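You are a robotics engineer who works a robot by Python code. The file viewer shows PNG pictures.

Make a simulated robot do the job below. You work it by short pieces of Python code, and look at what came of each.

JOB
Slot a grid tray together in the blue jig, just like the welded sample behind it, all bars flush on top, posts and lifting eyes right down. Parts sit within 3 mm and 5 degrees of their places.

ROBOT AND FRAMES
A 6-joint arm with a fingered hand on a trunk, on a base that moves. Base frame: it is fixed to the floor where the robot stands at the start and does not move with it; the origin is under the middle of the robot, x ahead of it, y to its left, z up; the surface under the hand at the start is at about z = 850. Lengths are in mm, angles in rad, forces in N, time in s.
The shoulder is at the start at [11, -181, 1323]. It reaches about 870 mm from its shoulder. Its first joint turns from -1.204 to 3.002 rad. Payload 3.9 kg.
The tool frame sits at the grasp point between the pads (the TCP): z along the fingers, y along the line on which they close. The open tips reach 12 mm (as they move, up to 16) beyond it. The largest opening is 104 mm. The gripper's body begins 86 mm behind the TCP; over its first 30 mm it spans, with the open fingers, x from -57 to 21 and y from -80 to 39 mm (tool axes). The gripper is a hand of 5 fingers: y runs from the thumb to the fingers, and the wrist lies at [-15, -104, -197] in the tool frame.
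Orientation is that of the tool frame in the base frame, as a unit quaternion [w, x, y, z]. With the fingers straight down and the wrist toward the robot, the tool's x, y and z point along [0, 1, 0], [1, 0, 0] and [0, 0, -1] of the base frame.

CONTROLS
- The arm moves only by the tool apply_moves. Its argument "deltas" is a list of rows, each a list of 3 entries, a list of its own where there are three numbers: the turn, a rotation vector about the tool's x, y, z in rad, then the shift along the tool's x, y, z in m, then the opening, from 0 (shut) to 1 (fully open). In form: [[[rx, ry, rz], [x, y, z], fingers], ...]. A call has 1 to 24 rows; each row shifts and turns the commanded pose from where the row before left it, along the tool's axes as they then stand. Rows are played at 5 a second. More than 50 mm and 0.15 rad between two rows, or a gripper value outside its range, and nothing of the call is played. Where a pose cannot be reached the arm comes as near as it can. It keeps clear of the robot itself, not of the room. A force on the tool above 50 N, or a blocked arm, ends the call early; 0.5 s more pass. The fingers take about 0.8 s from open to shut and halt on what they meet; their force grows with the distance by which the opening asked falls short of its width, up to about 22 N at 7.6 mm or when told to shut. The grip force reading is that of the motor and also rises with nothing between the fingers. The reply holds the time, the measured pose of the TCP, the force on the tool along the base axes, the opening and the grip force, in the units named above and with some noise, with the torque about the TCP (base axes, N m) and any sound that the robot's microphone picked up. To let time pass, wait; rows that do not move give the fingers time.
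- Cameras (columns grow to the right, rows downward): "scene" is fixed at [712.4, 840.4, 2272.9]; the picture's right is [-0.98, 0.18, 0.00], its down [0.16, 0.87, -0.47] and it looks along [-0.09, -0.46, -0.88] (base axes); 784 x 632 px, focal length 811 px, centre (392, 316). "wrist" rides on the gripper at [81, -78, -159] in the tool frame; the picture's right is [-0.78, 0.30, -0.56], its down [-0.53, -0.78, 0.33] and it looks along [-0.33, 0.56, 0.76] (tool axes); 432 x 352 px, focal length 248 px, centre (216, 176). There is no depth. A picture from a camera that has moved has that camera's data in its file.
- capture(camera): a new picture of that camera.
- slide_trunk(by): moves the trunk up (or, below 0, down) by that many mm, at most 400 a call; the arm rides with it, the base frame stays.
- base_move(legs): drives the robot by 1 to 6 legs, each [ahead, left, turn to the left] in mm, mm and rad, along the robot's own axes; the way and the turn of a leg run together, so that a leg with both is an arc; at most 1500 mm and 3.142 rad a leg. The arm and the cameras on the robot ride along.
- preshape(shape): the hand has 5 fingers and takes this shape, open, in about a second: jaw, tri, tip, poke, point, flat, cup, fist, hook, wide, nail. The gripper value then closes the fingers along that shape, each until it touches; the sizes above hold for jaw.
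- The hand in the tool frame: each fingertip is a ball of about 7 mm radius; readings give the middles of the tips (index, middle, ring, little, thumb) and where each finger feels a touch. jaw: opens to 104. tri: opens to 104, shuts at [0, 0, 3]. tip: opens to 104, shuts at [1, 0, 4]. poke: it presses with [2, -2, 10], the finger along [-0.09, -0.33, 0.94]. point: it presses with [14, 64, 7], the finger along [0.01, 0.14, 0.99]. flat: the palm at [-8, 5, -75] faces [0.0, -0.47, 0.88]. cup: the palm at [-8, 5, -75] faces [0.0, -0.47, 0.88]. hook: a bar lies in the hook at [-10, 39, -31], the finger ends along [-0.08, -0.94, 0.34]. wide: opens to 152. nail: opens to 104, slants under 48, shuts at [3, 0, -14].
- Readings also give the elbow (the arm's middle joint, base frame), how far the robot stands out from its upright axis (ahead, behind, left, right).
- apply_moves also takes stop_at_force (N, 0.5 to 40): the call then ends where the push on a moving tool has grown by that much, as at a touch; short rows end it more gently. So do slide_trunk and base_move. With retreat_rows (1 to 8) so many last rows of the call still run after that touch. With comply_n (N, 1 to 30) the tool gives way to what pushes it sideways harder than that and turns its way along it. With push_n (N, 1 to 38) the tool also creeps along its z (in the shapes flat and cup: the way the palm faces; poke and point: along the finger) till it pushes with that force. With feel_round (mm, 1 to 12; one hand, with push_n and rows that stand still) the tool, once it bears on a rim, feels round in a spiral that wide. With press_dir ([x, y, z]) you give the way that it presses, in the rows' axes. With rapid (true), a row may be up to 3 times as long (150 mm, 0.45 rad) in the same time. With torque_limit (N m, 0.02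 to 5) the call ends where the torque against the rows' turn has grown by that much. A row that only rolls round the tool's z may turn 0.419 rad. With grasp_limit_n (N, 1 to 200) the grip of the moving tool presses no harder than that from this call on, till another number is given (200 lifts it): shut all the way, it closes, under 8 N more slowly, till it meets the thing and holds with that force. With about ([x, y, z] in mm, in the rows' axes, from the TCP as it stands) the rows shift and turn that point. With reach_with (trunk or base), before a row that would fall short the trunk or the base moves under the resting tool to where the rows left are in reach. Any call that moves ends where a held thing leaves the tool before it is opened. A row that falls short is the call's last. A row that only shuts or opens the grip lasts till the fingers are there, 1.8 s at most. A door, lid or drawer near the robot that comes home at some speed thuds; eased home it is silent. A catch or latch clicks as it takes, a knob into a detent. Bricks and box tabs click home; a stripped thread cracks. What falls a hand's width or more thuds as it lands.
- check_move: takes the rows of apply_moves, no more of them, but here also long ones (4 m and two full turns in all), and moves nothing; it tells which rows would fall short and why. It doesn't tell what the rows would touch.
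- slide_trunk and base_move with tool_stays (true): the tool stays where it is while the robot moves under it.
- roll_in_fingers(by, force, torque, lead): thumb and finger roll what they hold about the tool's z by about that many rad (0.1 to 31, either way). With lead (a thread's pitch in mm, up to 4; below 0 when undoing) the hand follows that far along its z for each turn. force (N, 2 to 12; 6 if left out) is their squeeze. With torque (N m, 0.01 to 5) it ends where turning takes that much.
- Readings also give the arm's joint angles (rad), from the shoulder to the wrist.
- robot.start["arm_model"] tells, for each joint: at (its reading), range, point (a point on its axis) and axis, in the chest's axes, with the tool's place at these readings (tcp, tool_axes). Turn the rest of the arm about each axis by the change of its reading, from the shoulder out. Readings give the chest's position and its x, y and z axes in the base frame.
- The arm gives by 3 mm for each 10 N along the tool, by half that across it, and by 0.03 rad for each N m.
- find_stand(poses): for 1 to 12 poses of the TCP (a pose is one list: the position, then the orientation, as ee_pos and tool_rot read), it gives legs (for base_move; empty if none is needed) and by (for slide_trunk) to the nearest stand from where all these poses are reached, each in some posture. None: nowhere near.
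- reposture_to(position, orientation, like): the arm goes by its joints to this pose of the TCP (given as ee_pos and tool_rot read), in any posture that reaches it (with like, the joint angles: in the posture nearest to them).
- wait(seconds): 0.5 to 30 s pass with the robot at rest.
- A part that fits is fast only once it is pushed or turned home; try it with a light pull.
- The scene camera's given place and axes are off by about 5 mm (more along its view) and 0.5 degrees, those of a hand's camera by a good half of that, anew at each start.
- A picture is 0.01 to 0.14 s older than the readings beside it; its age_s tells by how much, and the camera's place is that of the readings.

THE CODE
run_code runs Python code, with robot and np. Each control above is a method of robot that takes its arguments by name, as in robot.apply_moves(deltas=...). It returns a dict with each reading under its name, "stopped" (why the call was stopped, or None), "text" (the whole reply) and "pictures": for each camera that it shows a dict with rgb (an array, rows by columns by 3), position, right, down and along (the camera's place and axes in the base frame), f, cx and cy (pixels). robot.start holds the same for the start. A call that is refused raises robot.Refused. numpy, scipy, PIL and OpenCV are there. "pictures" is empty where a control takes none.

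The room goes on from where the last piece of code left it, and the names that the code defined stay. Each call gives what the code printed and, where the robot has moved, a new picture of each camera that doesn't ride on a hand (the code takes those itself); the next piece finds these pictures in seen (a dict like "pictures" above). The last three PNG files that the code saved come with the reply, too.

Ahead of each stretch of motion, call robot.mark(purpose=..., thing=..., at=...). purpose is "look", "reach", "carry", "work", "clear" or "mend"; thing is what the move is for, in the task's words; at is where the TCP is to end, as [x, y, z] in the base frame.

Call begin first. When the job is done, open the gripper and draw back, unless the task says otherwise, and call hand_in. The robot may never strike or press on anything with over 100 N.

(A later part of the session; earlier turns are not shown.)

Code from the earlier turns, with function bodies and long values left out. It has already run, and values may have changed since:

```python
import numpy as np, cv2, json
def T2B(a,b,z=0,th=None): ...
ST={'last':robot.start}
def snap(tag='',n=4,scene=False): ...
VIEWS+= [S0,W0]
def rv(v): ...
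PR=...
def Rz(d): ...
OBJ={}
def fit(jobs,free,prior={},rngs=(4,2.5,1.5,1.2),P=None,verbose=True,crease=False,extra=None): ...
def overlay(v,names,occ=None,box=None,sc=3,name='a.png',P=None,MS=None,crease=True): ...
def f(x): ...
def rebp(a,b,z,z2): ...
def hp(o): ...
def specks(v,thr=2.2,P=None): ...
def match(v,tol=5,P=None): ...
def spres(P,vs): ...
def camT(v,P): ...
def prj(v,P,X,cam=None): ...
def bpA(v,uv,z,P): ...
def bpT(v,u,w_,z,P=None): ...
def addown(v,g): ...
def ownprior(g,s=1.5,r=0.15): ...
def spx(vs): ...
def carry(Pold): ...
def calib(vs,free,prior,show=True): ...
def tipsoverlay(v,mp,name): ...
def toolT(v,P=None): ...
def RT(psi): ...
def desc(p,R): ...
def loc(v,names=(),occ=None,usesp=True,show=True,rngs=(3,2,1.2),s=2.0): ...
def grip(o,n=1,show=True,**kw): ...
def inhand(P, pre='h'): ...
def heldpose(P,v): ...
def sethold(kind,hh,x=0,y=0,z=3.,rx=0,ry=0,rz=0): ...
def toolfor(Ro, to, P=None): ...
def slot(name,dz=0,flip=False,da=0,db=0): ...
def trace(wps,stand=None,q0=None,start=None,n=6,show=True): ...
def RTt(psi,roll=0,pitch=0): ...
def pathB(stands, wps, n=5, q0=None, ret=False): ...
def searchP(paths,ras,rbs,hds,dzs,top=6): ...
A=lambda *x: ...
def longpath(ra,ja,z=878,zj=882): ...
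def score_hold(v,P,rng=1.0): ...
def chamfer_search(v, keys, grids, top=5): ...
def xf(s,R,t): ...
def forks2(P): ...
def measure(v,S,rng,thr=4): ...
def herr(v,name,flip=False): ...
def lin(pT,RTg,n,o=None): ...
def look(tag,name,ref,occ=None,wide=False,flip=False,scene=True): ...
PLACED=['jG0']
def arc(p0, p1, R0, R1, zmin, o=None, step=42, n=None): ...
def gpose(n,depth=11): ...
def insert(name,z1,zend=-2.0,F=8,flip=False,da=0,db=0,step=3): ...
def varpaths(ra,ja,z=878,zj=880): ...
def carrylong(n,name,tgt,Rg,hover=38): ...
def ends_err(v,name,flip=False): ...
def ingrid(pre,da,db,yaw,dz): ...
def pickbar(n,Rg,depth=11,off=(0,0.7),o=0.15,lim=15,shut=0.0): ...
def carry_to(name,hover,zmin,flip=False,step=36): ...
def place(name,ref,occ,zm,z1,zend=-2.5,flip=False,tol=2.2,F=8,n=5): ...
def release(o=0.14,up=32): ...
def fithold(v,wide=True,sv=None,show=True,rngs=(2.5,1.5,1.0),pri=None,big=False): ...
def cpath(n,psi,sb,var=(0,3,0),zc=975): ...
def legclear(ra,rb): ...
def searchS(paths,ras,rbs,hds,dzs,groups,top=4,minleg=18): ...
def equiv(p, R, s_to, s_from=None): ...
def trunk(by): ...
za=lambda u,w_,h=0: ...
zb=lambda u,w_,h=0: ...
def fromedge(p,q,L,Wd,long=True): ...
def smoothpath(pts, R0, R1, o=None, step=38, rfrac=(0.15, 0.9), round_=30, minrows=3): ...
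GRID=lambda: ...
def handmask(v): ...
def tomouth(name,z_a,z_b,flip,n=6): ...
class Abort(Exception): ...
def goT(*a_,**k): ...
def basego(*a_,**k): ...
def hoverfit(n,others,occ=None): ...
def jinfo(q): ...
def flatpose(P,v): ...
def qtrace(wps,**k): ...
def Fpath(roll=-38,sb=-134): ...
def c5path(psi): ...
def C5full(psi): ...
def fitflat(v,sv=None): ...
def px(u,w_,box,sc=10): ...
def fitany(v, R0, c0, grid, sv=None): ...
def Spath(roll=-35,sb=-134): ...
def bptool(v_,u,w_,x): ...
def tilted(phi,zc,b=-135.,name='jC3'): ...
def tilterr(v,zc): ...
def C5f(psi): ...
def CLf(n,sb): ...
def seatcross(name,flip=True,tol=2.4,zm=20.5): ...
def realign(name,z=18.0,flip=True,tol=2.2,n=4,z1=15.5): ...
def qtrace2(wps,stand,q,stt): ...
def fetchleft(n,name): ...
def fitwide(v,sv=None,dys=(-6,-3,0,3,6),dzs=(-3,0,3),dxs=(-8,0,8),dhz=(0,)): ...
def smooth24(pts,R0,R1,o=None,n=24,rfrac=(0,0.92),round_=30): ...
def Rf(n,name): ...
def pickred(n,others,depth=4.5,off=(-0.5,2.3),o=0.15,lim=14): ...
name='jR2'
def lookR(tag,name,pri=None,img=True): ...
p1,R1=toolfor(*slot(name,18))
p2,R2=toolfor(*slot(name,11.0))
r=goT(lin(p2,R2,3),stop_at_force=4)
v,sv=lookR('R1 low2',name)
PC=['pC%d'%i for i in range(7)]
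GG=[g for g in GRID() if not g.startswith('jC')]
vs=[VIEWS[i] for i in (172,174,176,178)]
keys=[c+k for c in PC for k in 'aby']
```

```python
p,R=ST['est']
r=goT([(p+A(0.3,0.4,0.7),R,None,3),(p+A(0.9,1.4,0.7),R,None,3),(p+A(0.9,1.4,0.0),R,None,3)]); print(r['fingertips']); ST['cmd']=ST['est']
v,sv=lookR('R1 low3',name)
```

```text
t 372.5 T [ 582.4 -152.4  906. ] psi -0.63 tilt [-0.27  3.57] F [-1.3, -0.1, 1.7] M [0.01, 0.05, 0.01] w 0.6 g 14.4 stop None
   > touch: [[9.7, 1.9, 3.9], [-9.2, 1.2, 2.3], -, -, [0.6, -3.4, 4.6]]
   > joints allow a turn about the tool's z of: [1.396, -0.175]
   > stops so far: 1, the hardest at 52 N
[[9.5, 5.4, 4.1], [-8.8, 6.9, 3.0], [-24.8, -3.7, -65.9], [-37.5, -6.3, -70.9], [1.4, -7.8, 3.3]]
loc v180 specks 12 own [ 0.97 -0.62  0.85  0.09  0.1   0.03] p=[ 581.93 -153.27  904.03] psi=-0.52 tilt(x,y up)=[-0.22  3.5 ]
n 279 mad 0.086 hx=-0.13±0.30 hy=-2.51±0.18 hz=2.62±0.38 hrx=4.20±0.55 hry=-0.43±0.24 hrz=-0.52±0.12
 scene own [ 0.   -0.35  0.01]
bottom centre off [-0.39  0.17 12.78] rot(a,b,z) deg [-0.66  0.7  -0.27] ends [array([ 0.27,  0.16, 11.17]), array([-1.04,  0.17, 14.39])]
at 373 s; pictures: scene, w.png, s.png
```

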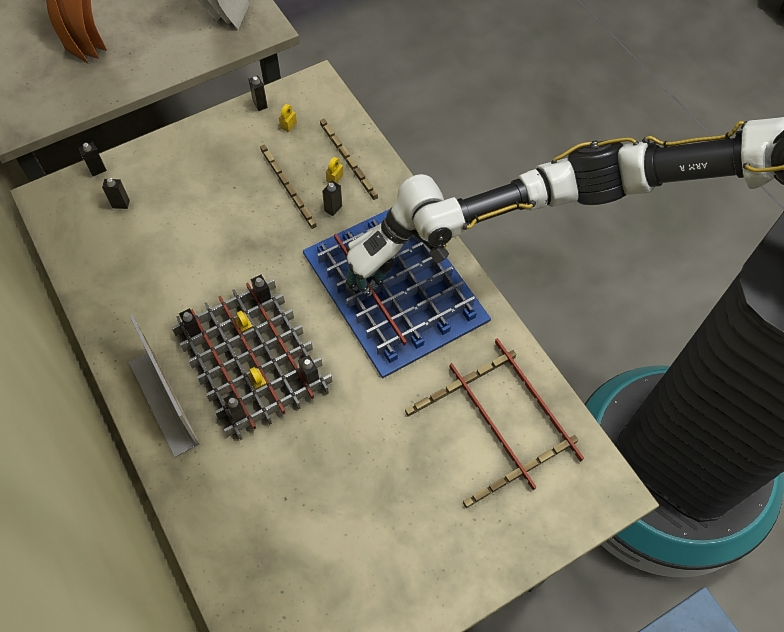

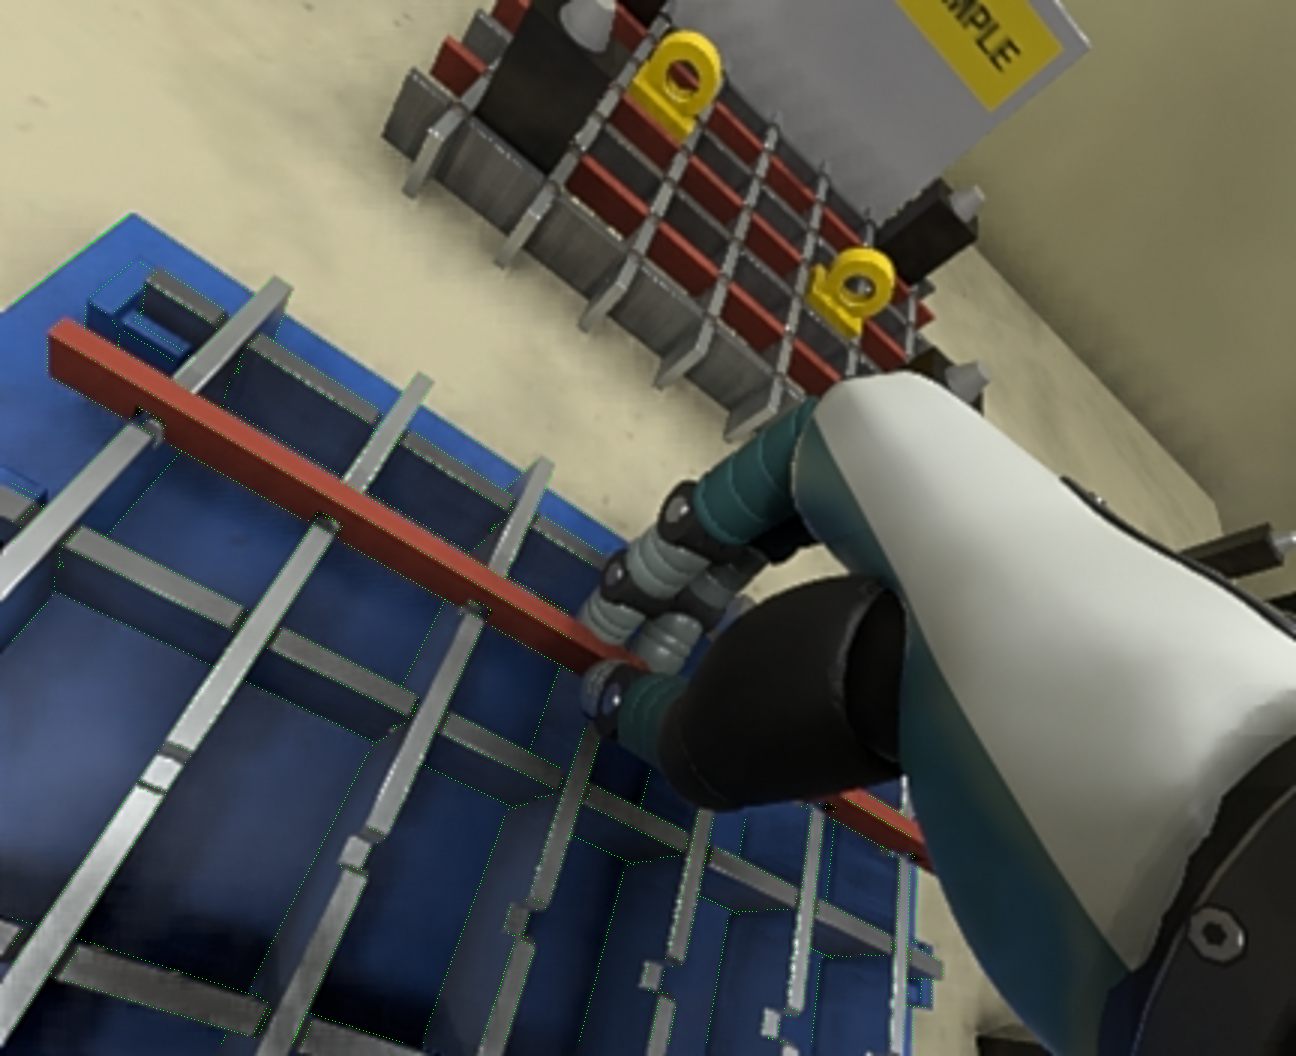

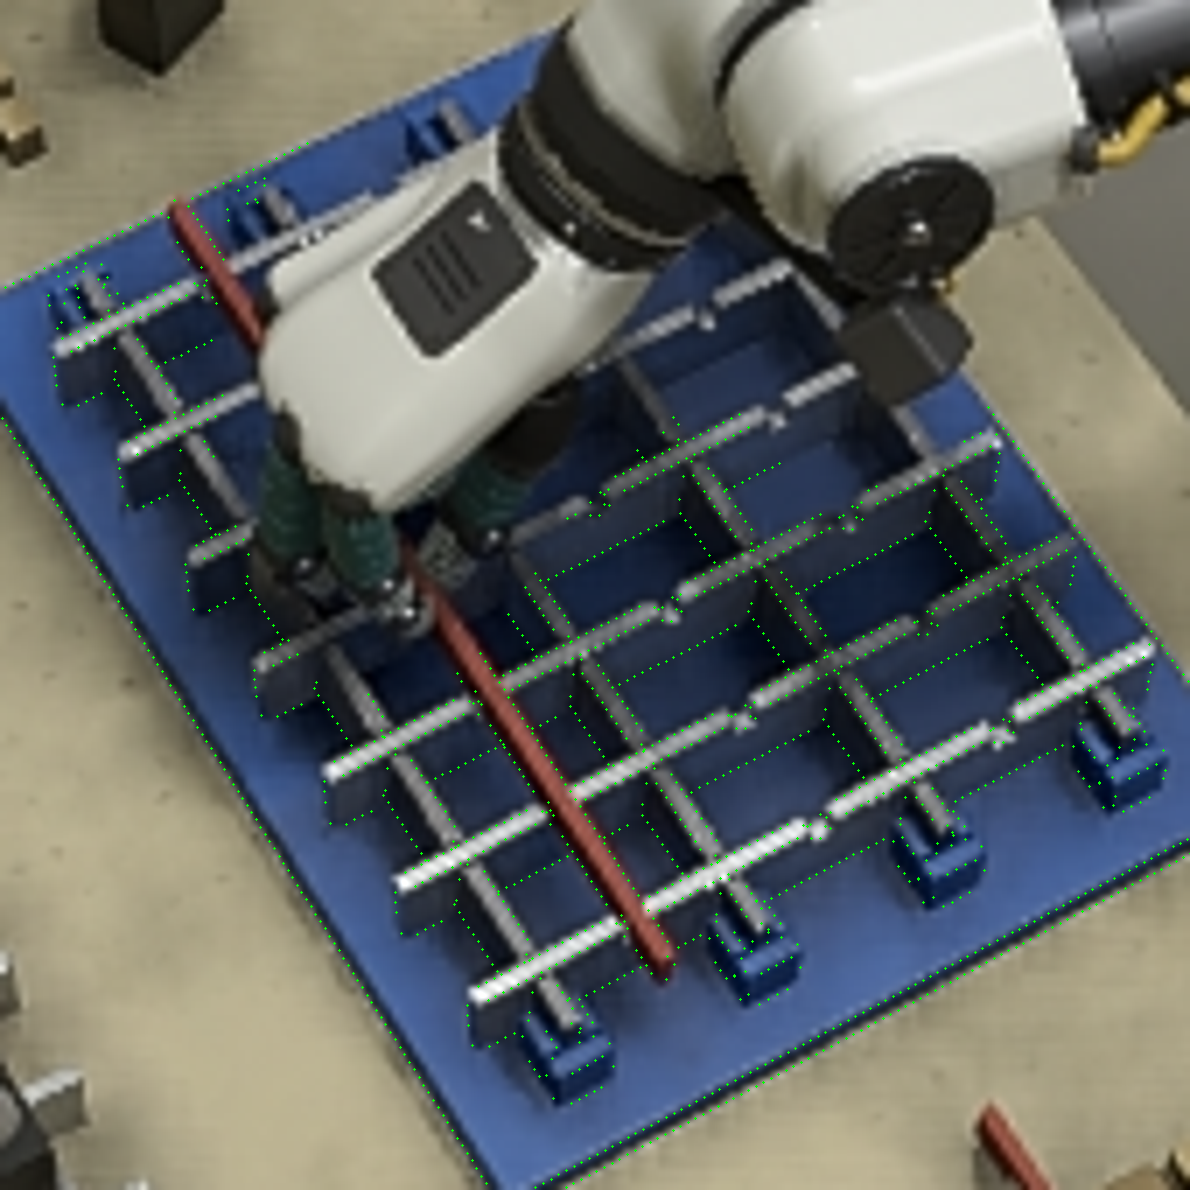

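```python
p,R=ST['est']; R2=rv(np.radians([0.3,0,0.3]))@R
r=goT([(p+A(0.6,0,0.6),R2,None,3),(p+A(0.6,0,0.6),R2,None,3)]); ST['cmd']=ST['est']
v,sv=lookR('R1 low4',name,img=False)
e=[(lambda Rh,th,R0,t0:((th+Rh@A(s,0,0))-(t0+R0@A(s,0,0))))(*heldpose(PR,v),*slot(name)) for s in(120,-120)]
if max(abs(e[0][0]-0.1),abs(e[1][0]-0.25),abs(e[0][1]))<1.1:
    p,R=release(0.13)
    v=snap('R1 dropped'); loc(v,GRID(),GRID()+[name]); sv=snap('s',scene=True,n=4)
    overlay(v,GRID()+[name],GRID()+[name],None,3,'w.png'); overlay(sv,[name],GRID()+[name],(310,205,480,375),7,'s.png')
```

```text
t 373.0 T [ 582.8 -151.7  904.7] psi -0.65 tilt [0.21 3.65] F [-1.6, 0.1, -0.1] M [-0.02, 0.0, 0.02] w 0.6 g 14.0 stop None
   > touch: [[9.3, 2.2, 3.3], [-8.2, 1.7, 3.6], -, -, [1.0, -4.5, 4.0]]
   > joints allow a turn about the tool's z of: [1.396, -0.175]
   > stops so far: 1, the hardest at 52 N
loc v182 specks 14 own [0.3  0.07 2.1  0.08 0.11 0.04] p=[ 582.33 -152.61  904.02] psi=-0.56 tilt(x,y up)=[0.26 3.65]
n 271 mad 0.079 hx=-0.18±0.27 hy=-2.57±0.19 hz=2.46±0.40 hrx=4.29±0.57 hry=-1.06±0.25 hrz=-0.60±0.13
 scene own [-0.   -0.44  0.01]
bottom centre off [-0.04  0.78 12.92] rot(a,b,z) deg [-0.81  0.64 -0.22] ends [array([ 0.48,  0.76, 10.94]), array([-0.56,  0.79, 14.9 ])]
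t 374.3 T [ 583.5 -152.   905.9] psi -0.65 tilt [0.12 3.71] F [0.1, 0.9, 2.1] M [-0.03, 0.02, 0.0] w 16.6 g 0.0 stop None
   > mean force: [0.07, 0.01, 0.89]
   > touch: [-, -, -, -, [-1.5, -19.7, 11.8]]
   > joints allow a turn about the tool's z of: [1.396, -0.175]
   > stops so far: 1, the hardest at 52 N
[[8.8, 13.7, 4.5], [-9.0, 14.1, 4.3], [-25.2, -7.1, -55.0], [-36.5, -7.8, -63.8], [-0.1, -17.0, 3.5]]
loc v184 specks 12 own [-0.71 -1.18  0.7   0.08  0.07 -0.07] p=[ 582.97 -152.45  904.72] psi=-0.56 tilt(x,y up)=[0.23 3.74]
at 374 s; pictures: scene, w.png, s.png
```

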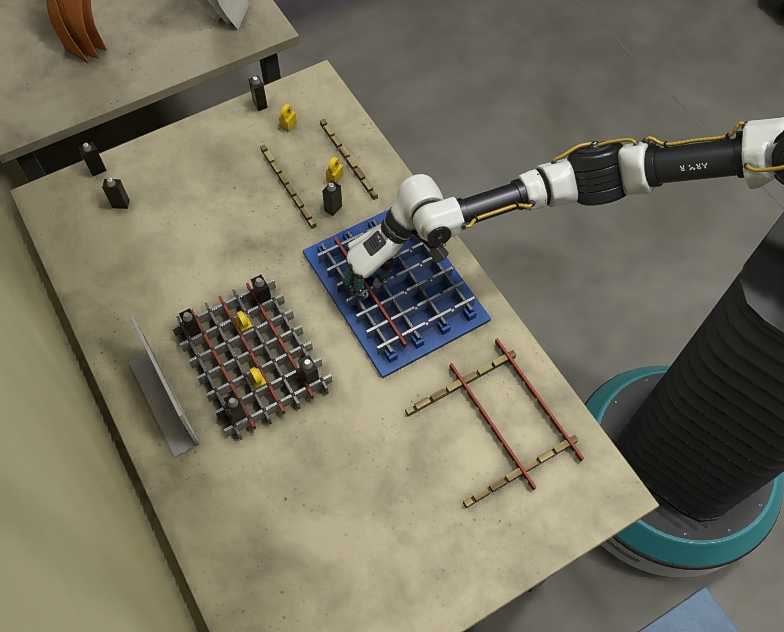

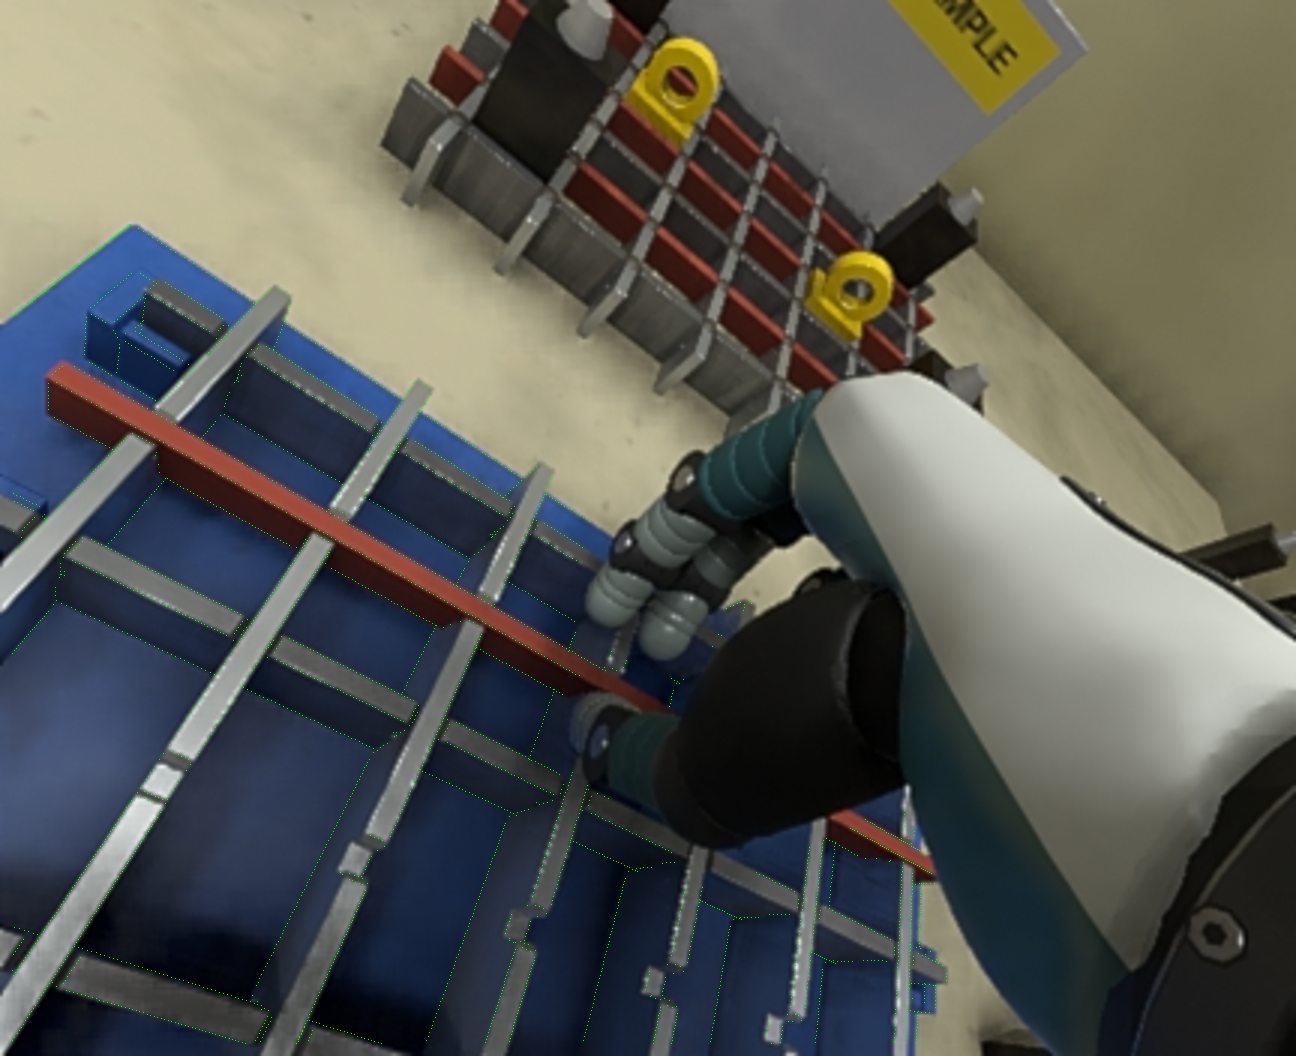

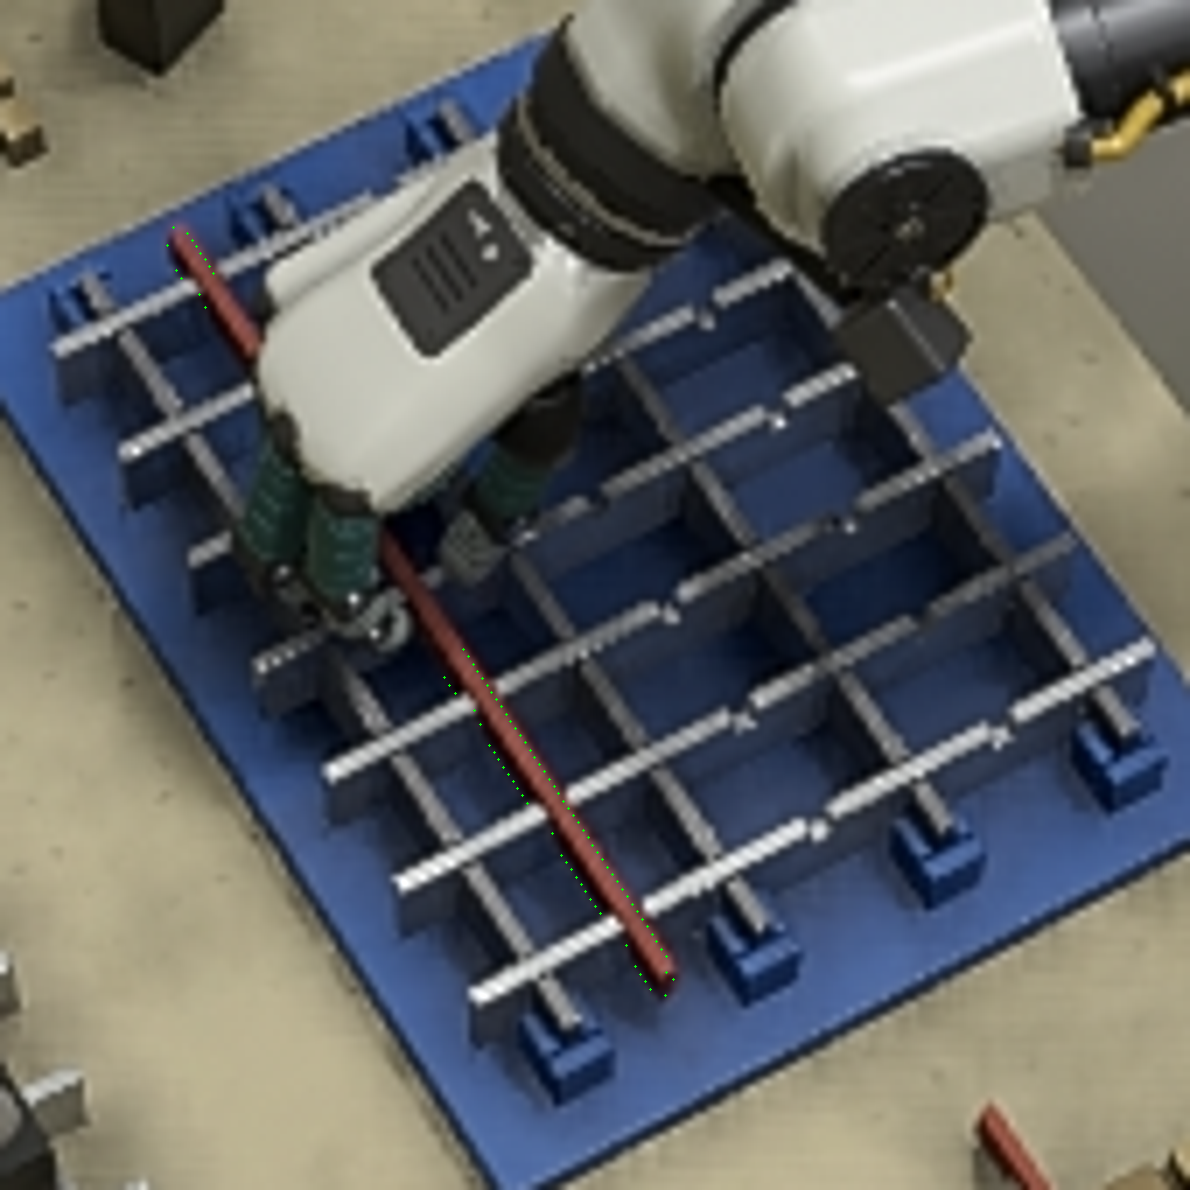

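```python
def seatfit(views,nm,occ):
    k='q'+nm; PR.update({k+x:0. for x in ('a','b','z','p')})
    OBJ[k]=(OBJ[nm][0],lambda P,v_: (lambda Rt:(Rt[0]@rv(np.radians([0,P[k+'p'],0])),Rt[1]+A(P[k+'a'],P[k+'b'],P[k+'z'])))(OBJ[nm][1](P,v_)))
    fit([(x,[k],[o for o in occ if o!=nm]+[k]) for x in views],[k+x for x in ('a','b','z','p')],{k+'a':(0,0.5),k+'b':(0,0.5),k+'z':(0,3),k+'p':(0,1.5)},rngs=(2.5,1.5,1),crease=True)
seatfit([v],'jR2',GRID()); PLACED.append('jR2')
def tored(n):
    p,R=ST['cmd']; ST['est']=(p,R); t_,y_=gpose(n,4.5); Rg=RT(y_-90)
    wps=smooth24([p,A(p[0],p[1]+5,930),t_+A(0,-40,56),t_+A(0,0,36)],R,Rg,o=0.15,n=17)
    w,Q=qtrace(wps+[(t_,Rg)])
    if w<0.05: raise Abort('margin')
    robot.mark(purpose='reach',thing='red bar',at=T2B(*t_).tolist())
    r=goT(wps)
tored('R2')
v=hoverfit('R2',['R3','s1','s2'])
overlay(v,['R2','R3'],['R2','R3'],None,3,'w.png')
```

```text
n 240 mad 0.111 qjR2a=-0.28±0.30 qjR2b=0.29±0.24 qjR2z=0.39±0.60 qjR2p=-0.02±0.09
margin 0.25 q1max 0.96 maxstep 0.14 rows 18 end q [ 0.19  0.25  0.    1.61  0.03 -1.19  0.37]
t 379.0 T [520.4 199.4 905.9] psi -0.0 tilt [-0.15  0.39] F [0.4, -0.7, 0.5] M [0.03, -0.01, -0.01] w 15.5 g 0.0 stop None
   > joints allow a turn about the tool's z of: [2.443, -2.269]
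   > stops so far: 1, the hardest at 52 N
loc v186 specks 59 own [ 1.24 -1.02  0.28 -0.02 -0.03 -0.04] p=[519.93 197.19 905.04] psi=0.01 tilt(x,y up)=[-0.09  0.36]
n 209 mad 0.066 R2a=519.03±0.07 R2b=196.35±0.32 R2y=90.16±0.04
at 379 s; pictures: scene, w.png
```

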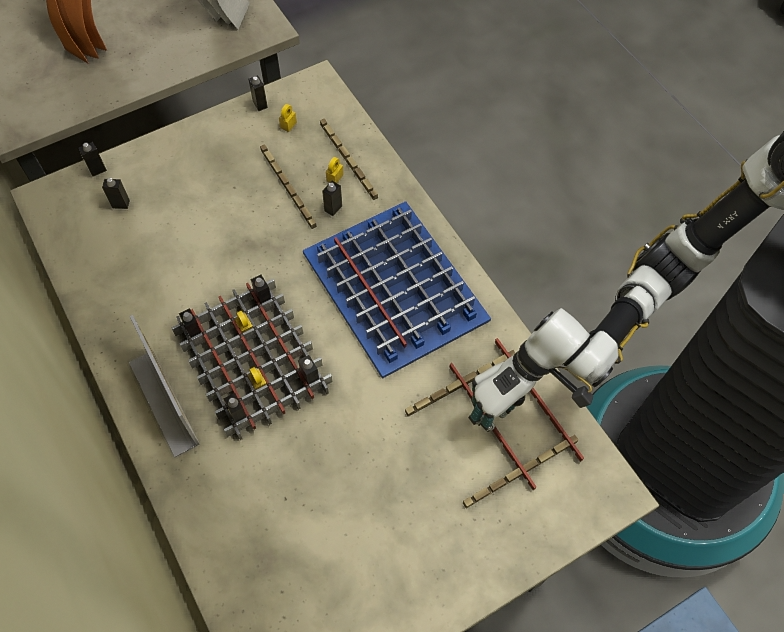

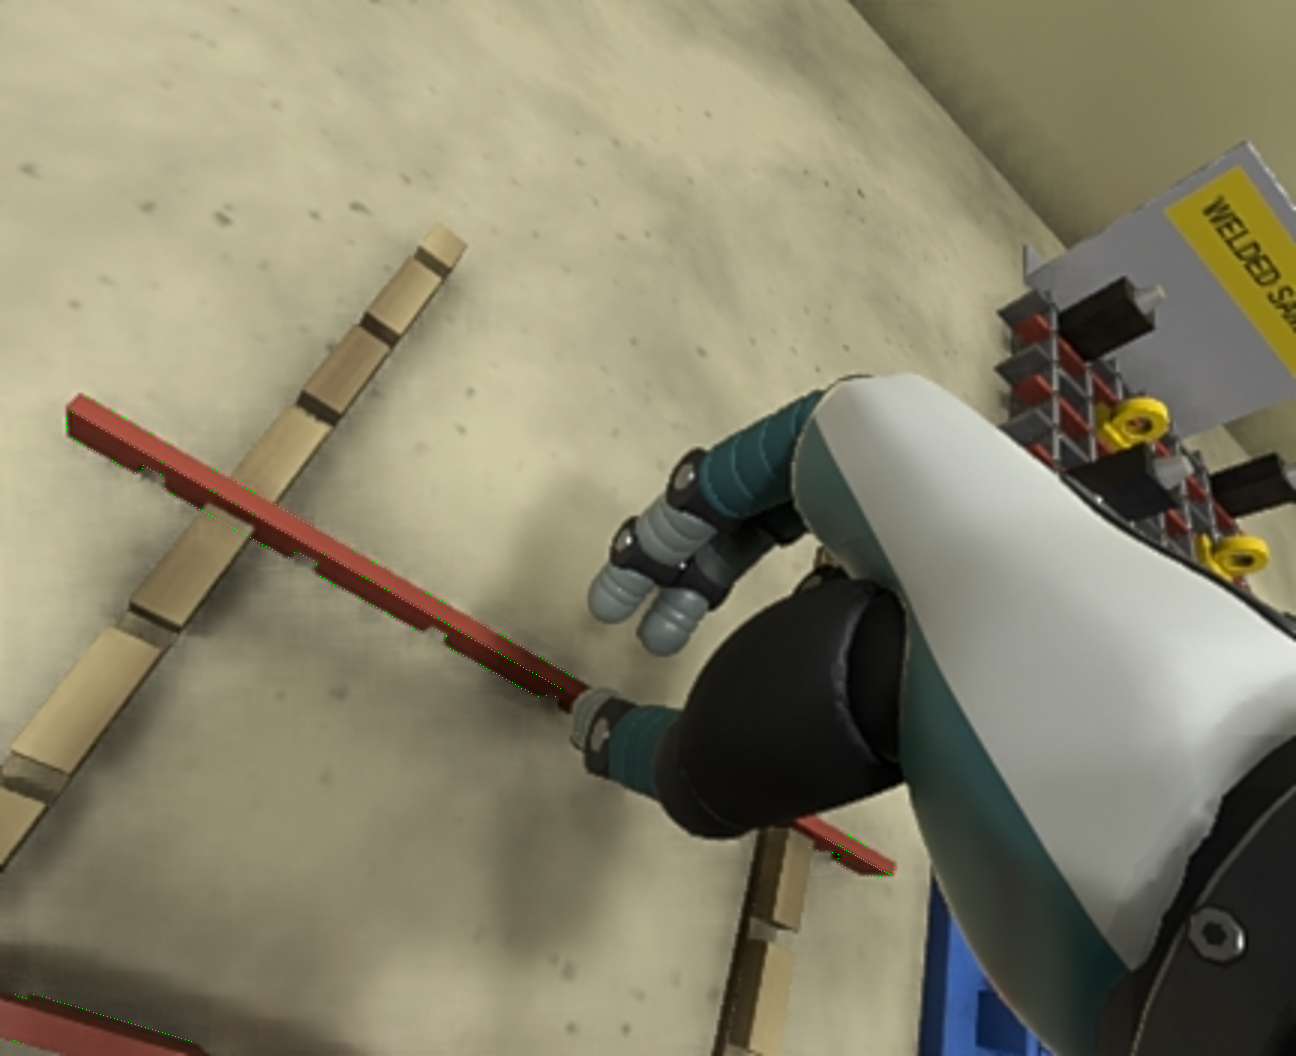

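```python
def carryred(n,name,others):
    p,R=pickred(n,others)
    robot.mark(purpose='carry',thing='red bar',at=T2B(*toolfor(*slot(name,13))[0]).tolist())
    r=goT([(p+A(0,0,14),R,None,4.5),(p+A(0,0,45),R,None,11)])
    v=snap(n+' lifted'); loc(v,others,others+['h']); fithold(v,wide=True)
    p,R=ST['est']; pS,RS=toolfor(*slot(name,25)); print(desc(pS,RS))
    wps=smooth24([p,A(p[0],p[1]-25,930),A(pS[0],pS[1]+40,930),pS],R,RS,n=16)
    w,Q=qtrace(wps+[toolfor(*slot(name,10))])
    if w<0.05: raise Abort('margin')
    r=goT(wps)
    return lookR(n+' over',name)
name='jR1'; v,sv=carryred('R2',name,['R3','s1','s2'])
```

```text
t 380.7 T [520.6 194.7 871.2] psi -0.07 tilt [ 0.12 -0.23] F [0.1, -0.9, -0.8] M [0.01, 0.02, 0.0] w 15.5 g 0.0 stop None
   > joints allow a turn about the tool's z of: [2.269, -2.094]
   > stops so far: 1, the hardest at 52 N
loc v187 specks 49 own [ 0.85 -0.63  0.79  0.02 -0.05  0.08] p=[521.63 194.74 871.44] psi=0.03 tilt(x,y up)=[ 0.2  -0.15]
to go [-0.3   1.11 -0.02]
t 382.2 T [520.8 196.5 871.4] psi -0.07 tilt [ 0.12 -0.23] F [0.1, 0.6, 0.4] M [-0.03, 0.0, 0.01] w 2.0 g 14.3 stop None
   > mean force: [0.37, 0.11, 0.22]
   > touch: [[9.1, 1.9, 4.7], [-9.1, 1.6, 3.4], -, -, [0.2, -2.7, 1.4]]
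   > joints allow a turn about the tool's z of: [2.269, -2.094]
   > stops so far: 1, the hardest at 52 N
[[9.0, 6.6, 3.6], [-8.9, 6.8, 3.8], [-24.8, -6.4, -59.2], [-36.7, -8.2, -65.1], [0.3, -8.5, 1.8]]
t 384.0 T [521.8 198.3 915.9] psi -0.07 tilt [ 0.12 -0.23] F [-0.3, -0.2, -1.1] M [-0.03, 0.05, -0.03] w 2.0 g 14.1 stop None
   > touch: [[9.3, 2.0, 4.4], [-8.8, 2.1, 2.6], -, -, [0.2, -2.2, 2.5]]
   > joints allow a turn about the tool's z of: [1.92, -2.269]
   > stops so far: 1, the hardest at 52 N
loc v188 specks 65 own [ 1.53  0.93 -0.2  -0.04 -0.09  0.02] p=[522.32 197.58 916.9 ] psi=0.01 tilt(x,y up)=[ 0.2  -0.11]
held 227.4 {'hx': -0.56, 'hy': -1.9, 'hz': 3.8, 'hrx': 4.21, 'hry': 0.09, 'hrz': -0.27}
p=[ 521.47 -153.37  917.41] psi=-0.02 tilt(x,y up)=[-0.08  4.21]
margin 0.3 q1max 1.22 maxstep 0.12 rows 17 end q [-0.13  1.13  0.    1.25  1.14 -0.59  0.07]
t 388.2 T [ 522.1 -153.3  918.7] psi 0.35 tilt [-0.23  4.07] F [-0.1, -1.0, -2.1] M [0.01, -0.03, 0.0] w 2.0 g 13.4 stop None
   > touch: [[9.3, 2.4, 3.9], [-8.9, 1.5, 2.7], -, -, [0.1, -2.5, 3.2]]
   > joints allow a turn about the tool's z of: [2.094, 0.0]
   > stops so far: 1, the hardest at 52 N
loc v189 specks 12 own [1.06 0.58 2.22 0.06 0.01 0.04] p=[ 522.05 -154.98  917.78] psi=0.45 tilt(x,y up)=[-0.25  3.98]
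n 314 mad 0.095 hx=-0.76±0.21 hy=-2.22±0.12 hz=3.39±0.24 hrx=4.56±0.52 hry=0.44±0.15 hrz=-0.37±0.08
 scene own [ 0.06 -0.39  0.01]
bottom centre off [ 0.13 -1.8  25.77] rot(a,b,z) deg [0.17 0.58 0.58] ends [array([-1.27, -1.82, 26.2 ]), array([ 1.53, -1.79, 25.33])]
at 388 s; pictures: scene, w.png, s.png
```

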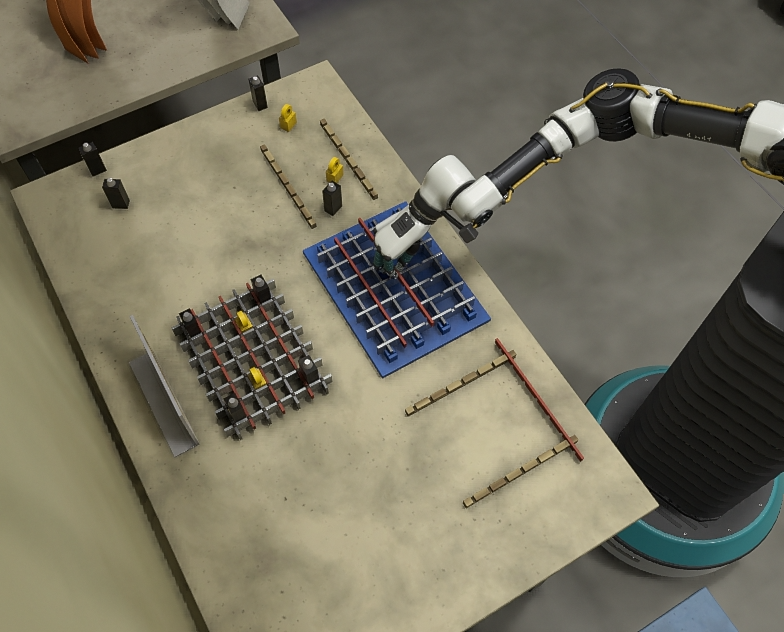

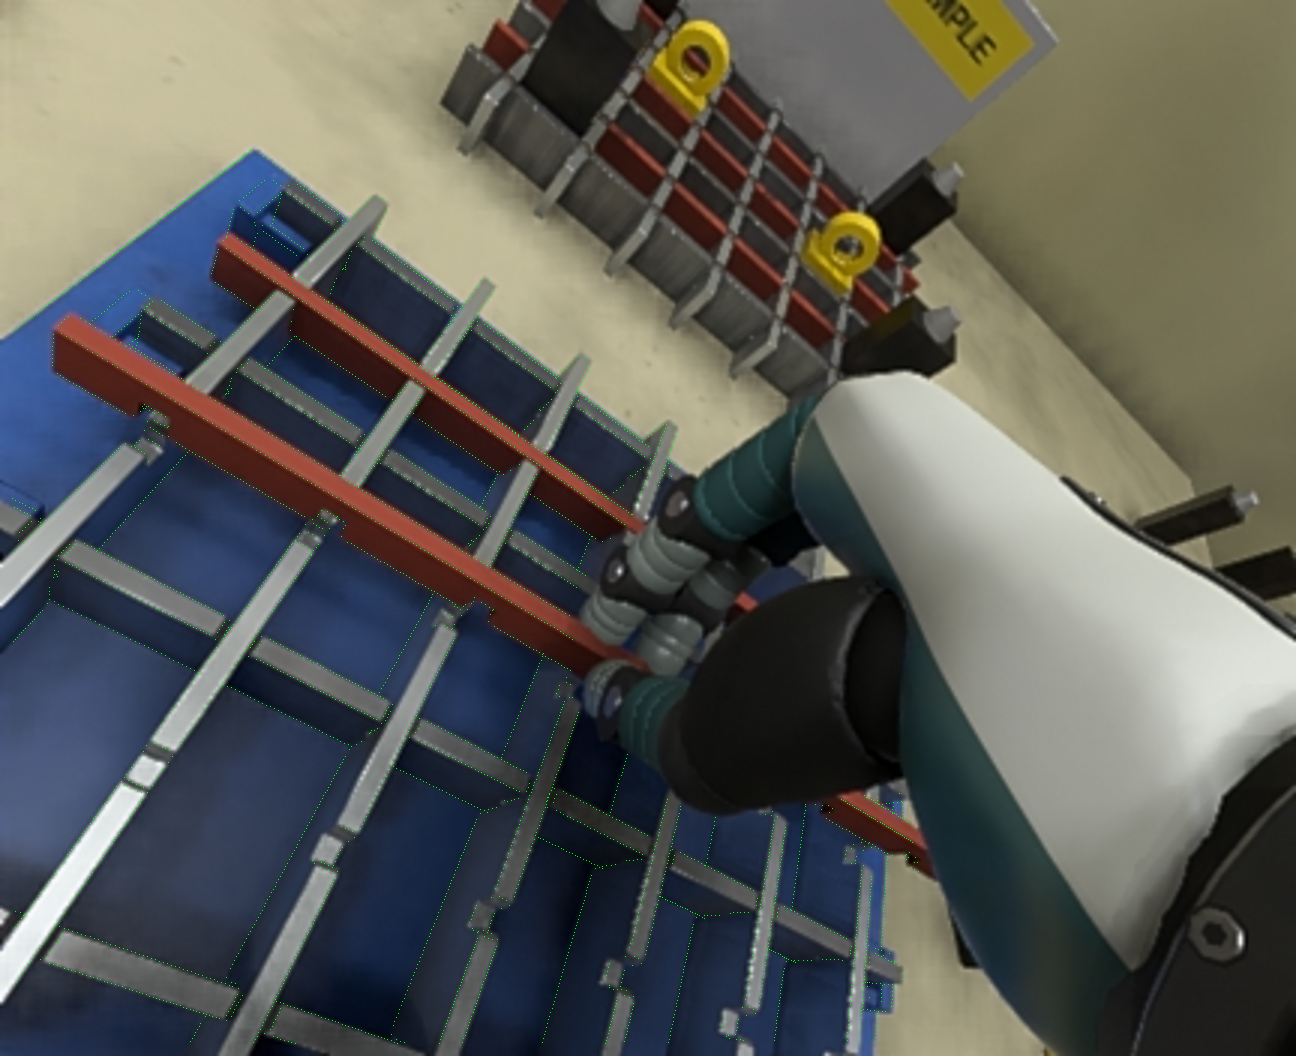

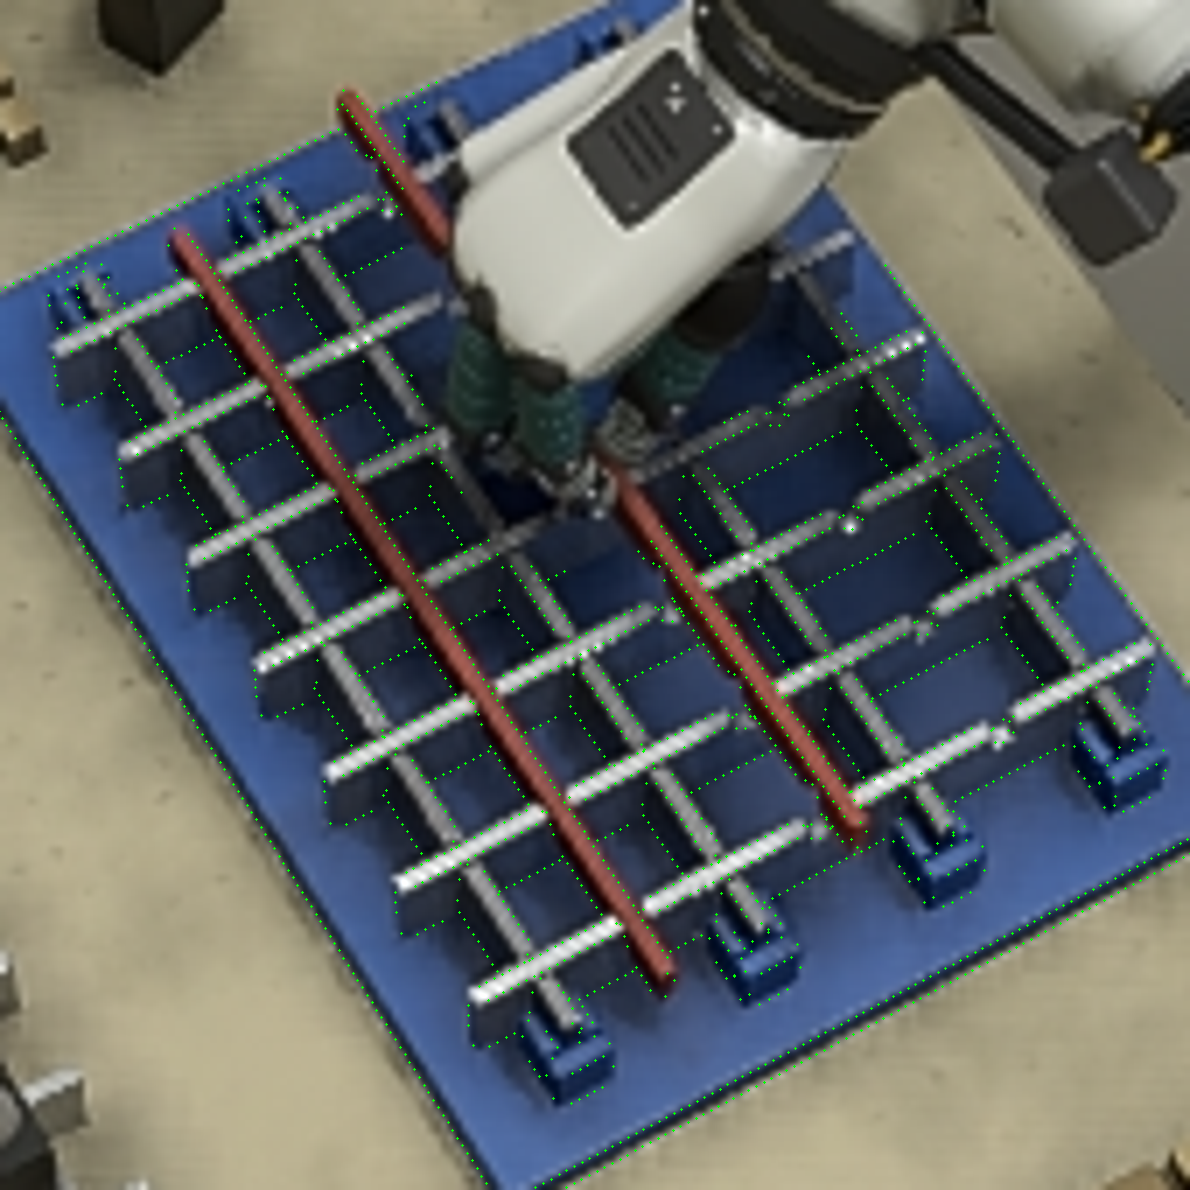

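```python
def rederr(v,name):
    Rh,th=heldpose(PR,v); R0,t0=slot(name,0,False,0.15,0.1)
    e=np.array([(th+Rh@A(s,0,0))-(t0+R0@A(s,0,0)) for s in(120,-120)]); print(' err at end notches',e.round(2).tolist()); return e
def lowerred(name,z,n=3):
    p1,R1=toolfor(*slot(name,z,False,0.15,0.1)); r=goT(lin(p1,R1,n),stop_at_force=4); ST['cmd']=ST['est']
    v,sv=lookR(name+' low',name); return v,rederr(v,name)
def dropred(name):
    p,R=release(0.13)
    v=snap(name+' dropped'); loc(v,GRID(),GRID()+[name]); sv=snap('s',scene=True,n=4); seatfit([v],name,GRID())
    overlay(v,GRID()+[name],GRID()+[name],None,3,'w.png'); overlay(sv,[name],GRID()+[name],(310,205,480,375),7,'s.png')
v,e=lowerred(name,17.5,4)
v,e=lowerred(name,13.0,3)
if np.abs(e[:,:2]).max()<0.95 and e[:,2].mean()<14.2: dropred(name)
```

```text
t 389.5 T [ 521.8 -151.8  909.8] psi -0.38 tilt [-0.24  4.8 ] F [-0.6, -0.3, -1.7] M [0.04, 0.02, -0.01] w 2.0 g 13.8 stop None
   > touch: [[8.5, 1.7, 4.2], [-9.5, 2.8, 2.5], -, -, [-0.3, -2.5, 2.8]]
   > joints allow a turn about the tool's z of: [2.094, 0.0]
   > stops so far: 1, the hardest at 52 N
loc v191 specks 11 own [ 0.47 -1.15  0.62  0.02  0.03  0.09] p=[ 522.16 -152.71  910.2 ] psi=-0.34 tilt(x,y up)=[-0.12  4.79]
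n 310 mad 0.096 hx=-0.92±0.22 hy=-2.28±0.12 hz=3.32±0.26 hrx=4.78±0.52 hry=0.38±0.16 hrz=-1.02±0.08
 scene own [ 0.06 -0.39  0.01]
bottom centre off [ 0.32  0.35 18.23] rot(a,b,z) deg [ 0.21 -0.02  0.44] ends [array([-0.76,  0.34, 18.75]), array([ 1.4 ,  0.36, 17.7 ])]
 err at end notches [[-0.76, 0.24, 18.68], [1.1, 0.26, 17.78]]
t 390.6 T [ 522.5 -151.9  906.6] psi -0.77 tilt [-0.8   4.79] F [0.5, 0.1, -1.7] M [0.0, 0.03, -0.01] w 2.0 g 14.3 stop None
   > touch: [[9.1, 2.2, 4.2], [-9.3, 1.9, 3.1], -, -, [0.0, -2.5, 2.6]]
   > joints allow a turn about the tool's z of: [2.094, 0.0]
   > stops so far: 1, the hardest at 52 N
loc v193 specks 11 own [ 0.55 -1.4   1.27  0.08  0.04  0.05] p=[ 521.96 -152.86  905.37] psi=-0.71 tilt(x,y up)=[-0.73  4.88]
n 314 mad 0.082 hx=-0.88±0.20 hy=-2.31±0.12 hz=3.28±0.24 hrx=4.81±0.51 hry=0.54±0.15 hrz=-1.13±0.08
 scene own [ 0.06 -0.38  0.01]
bottom centre off [ 0.09  0.13 13.44] rot(a,b,z) deg [-0.24 -0.07  0.13] ends [array([-0.23,  0.13, 12.84]), array([ 0.41,  0.13, 14.04])]
 err at end notches [[-0.34, 0.03, 12.92], [0.21, 0.03, 13.95]]
t 391.9 T [ 522.5 -151.9  907.1] psi -0.77 tilt [-0.8   4.79] F [0.4, -0.2, 0.4] M [0.02, 0.0, 0.04] w 14.1 g 0.1 stop None
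   > mean force: [0.06, 0.0, -0.85]
   > joints allow a turn about the tool's z of: [2.094, 0.0]
   > stops so far: 1, the hardest at 52 N
[[9.5, 13.9, 3.5], [-8.9, 13.1, 3.5], [-25.4, -6.6, -56.9], [-36.3, -7.0, -64.0], [0.3, -15.0, 2.5]]
loc v195 specks 10 own [-0.21  1.12  0.64 -0.01  0.1   0.06] p=[ 521.96 -152.87  905.77] psi=-0.71 tilt(x,y up)=[-0.72  4.91]
n 235 mad 0.12 qjR1a=-0.20±0.34 qjR1b=0.28±0.26 qjR1z=0.57±0.65 qjR1p=0.22±0.08
at 392 s; pictures: scene, w.png, s.png
```

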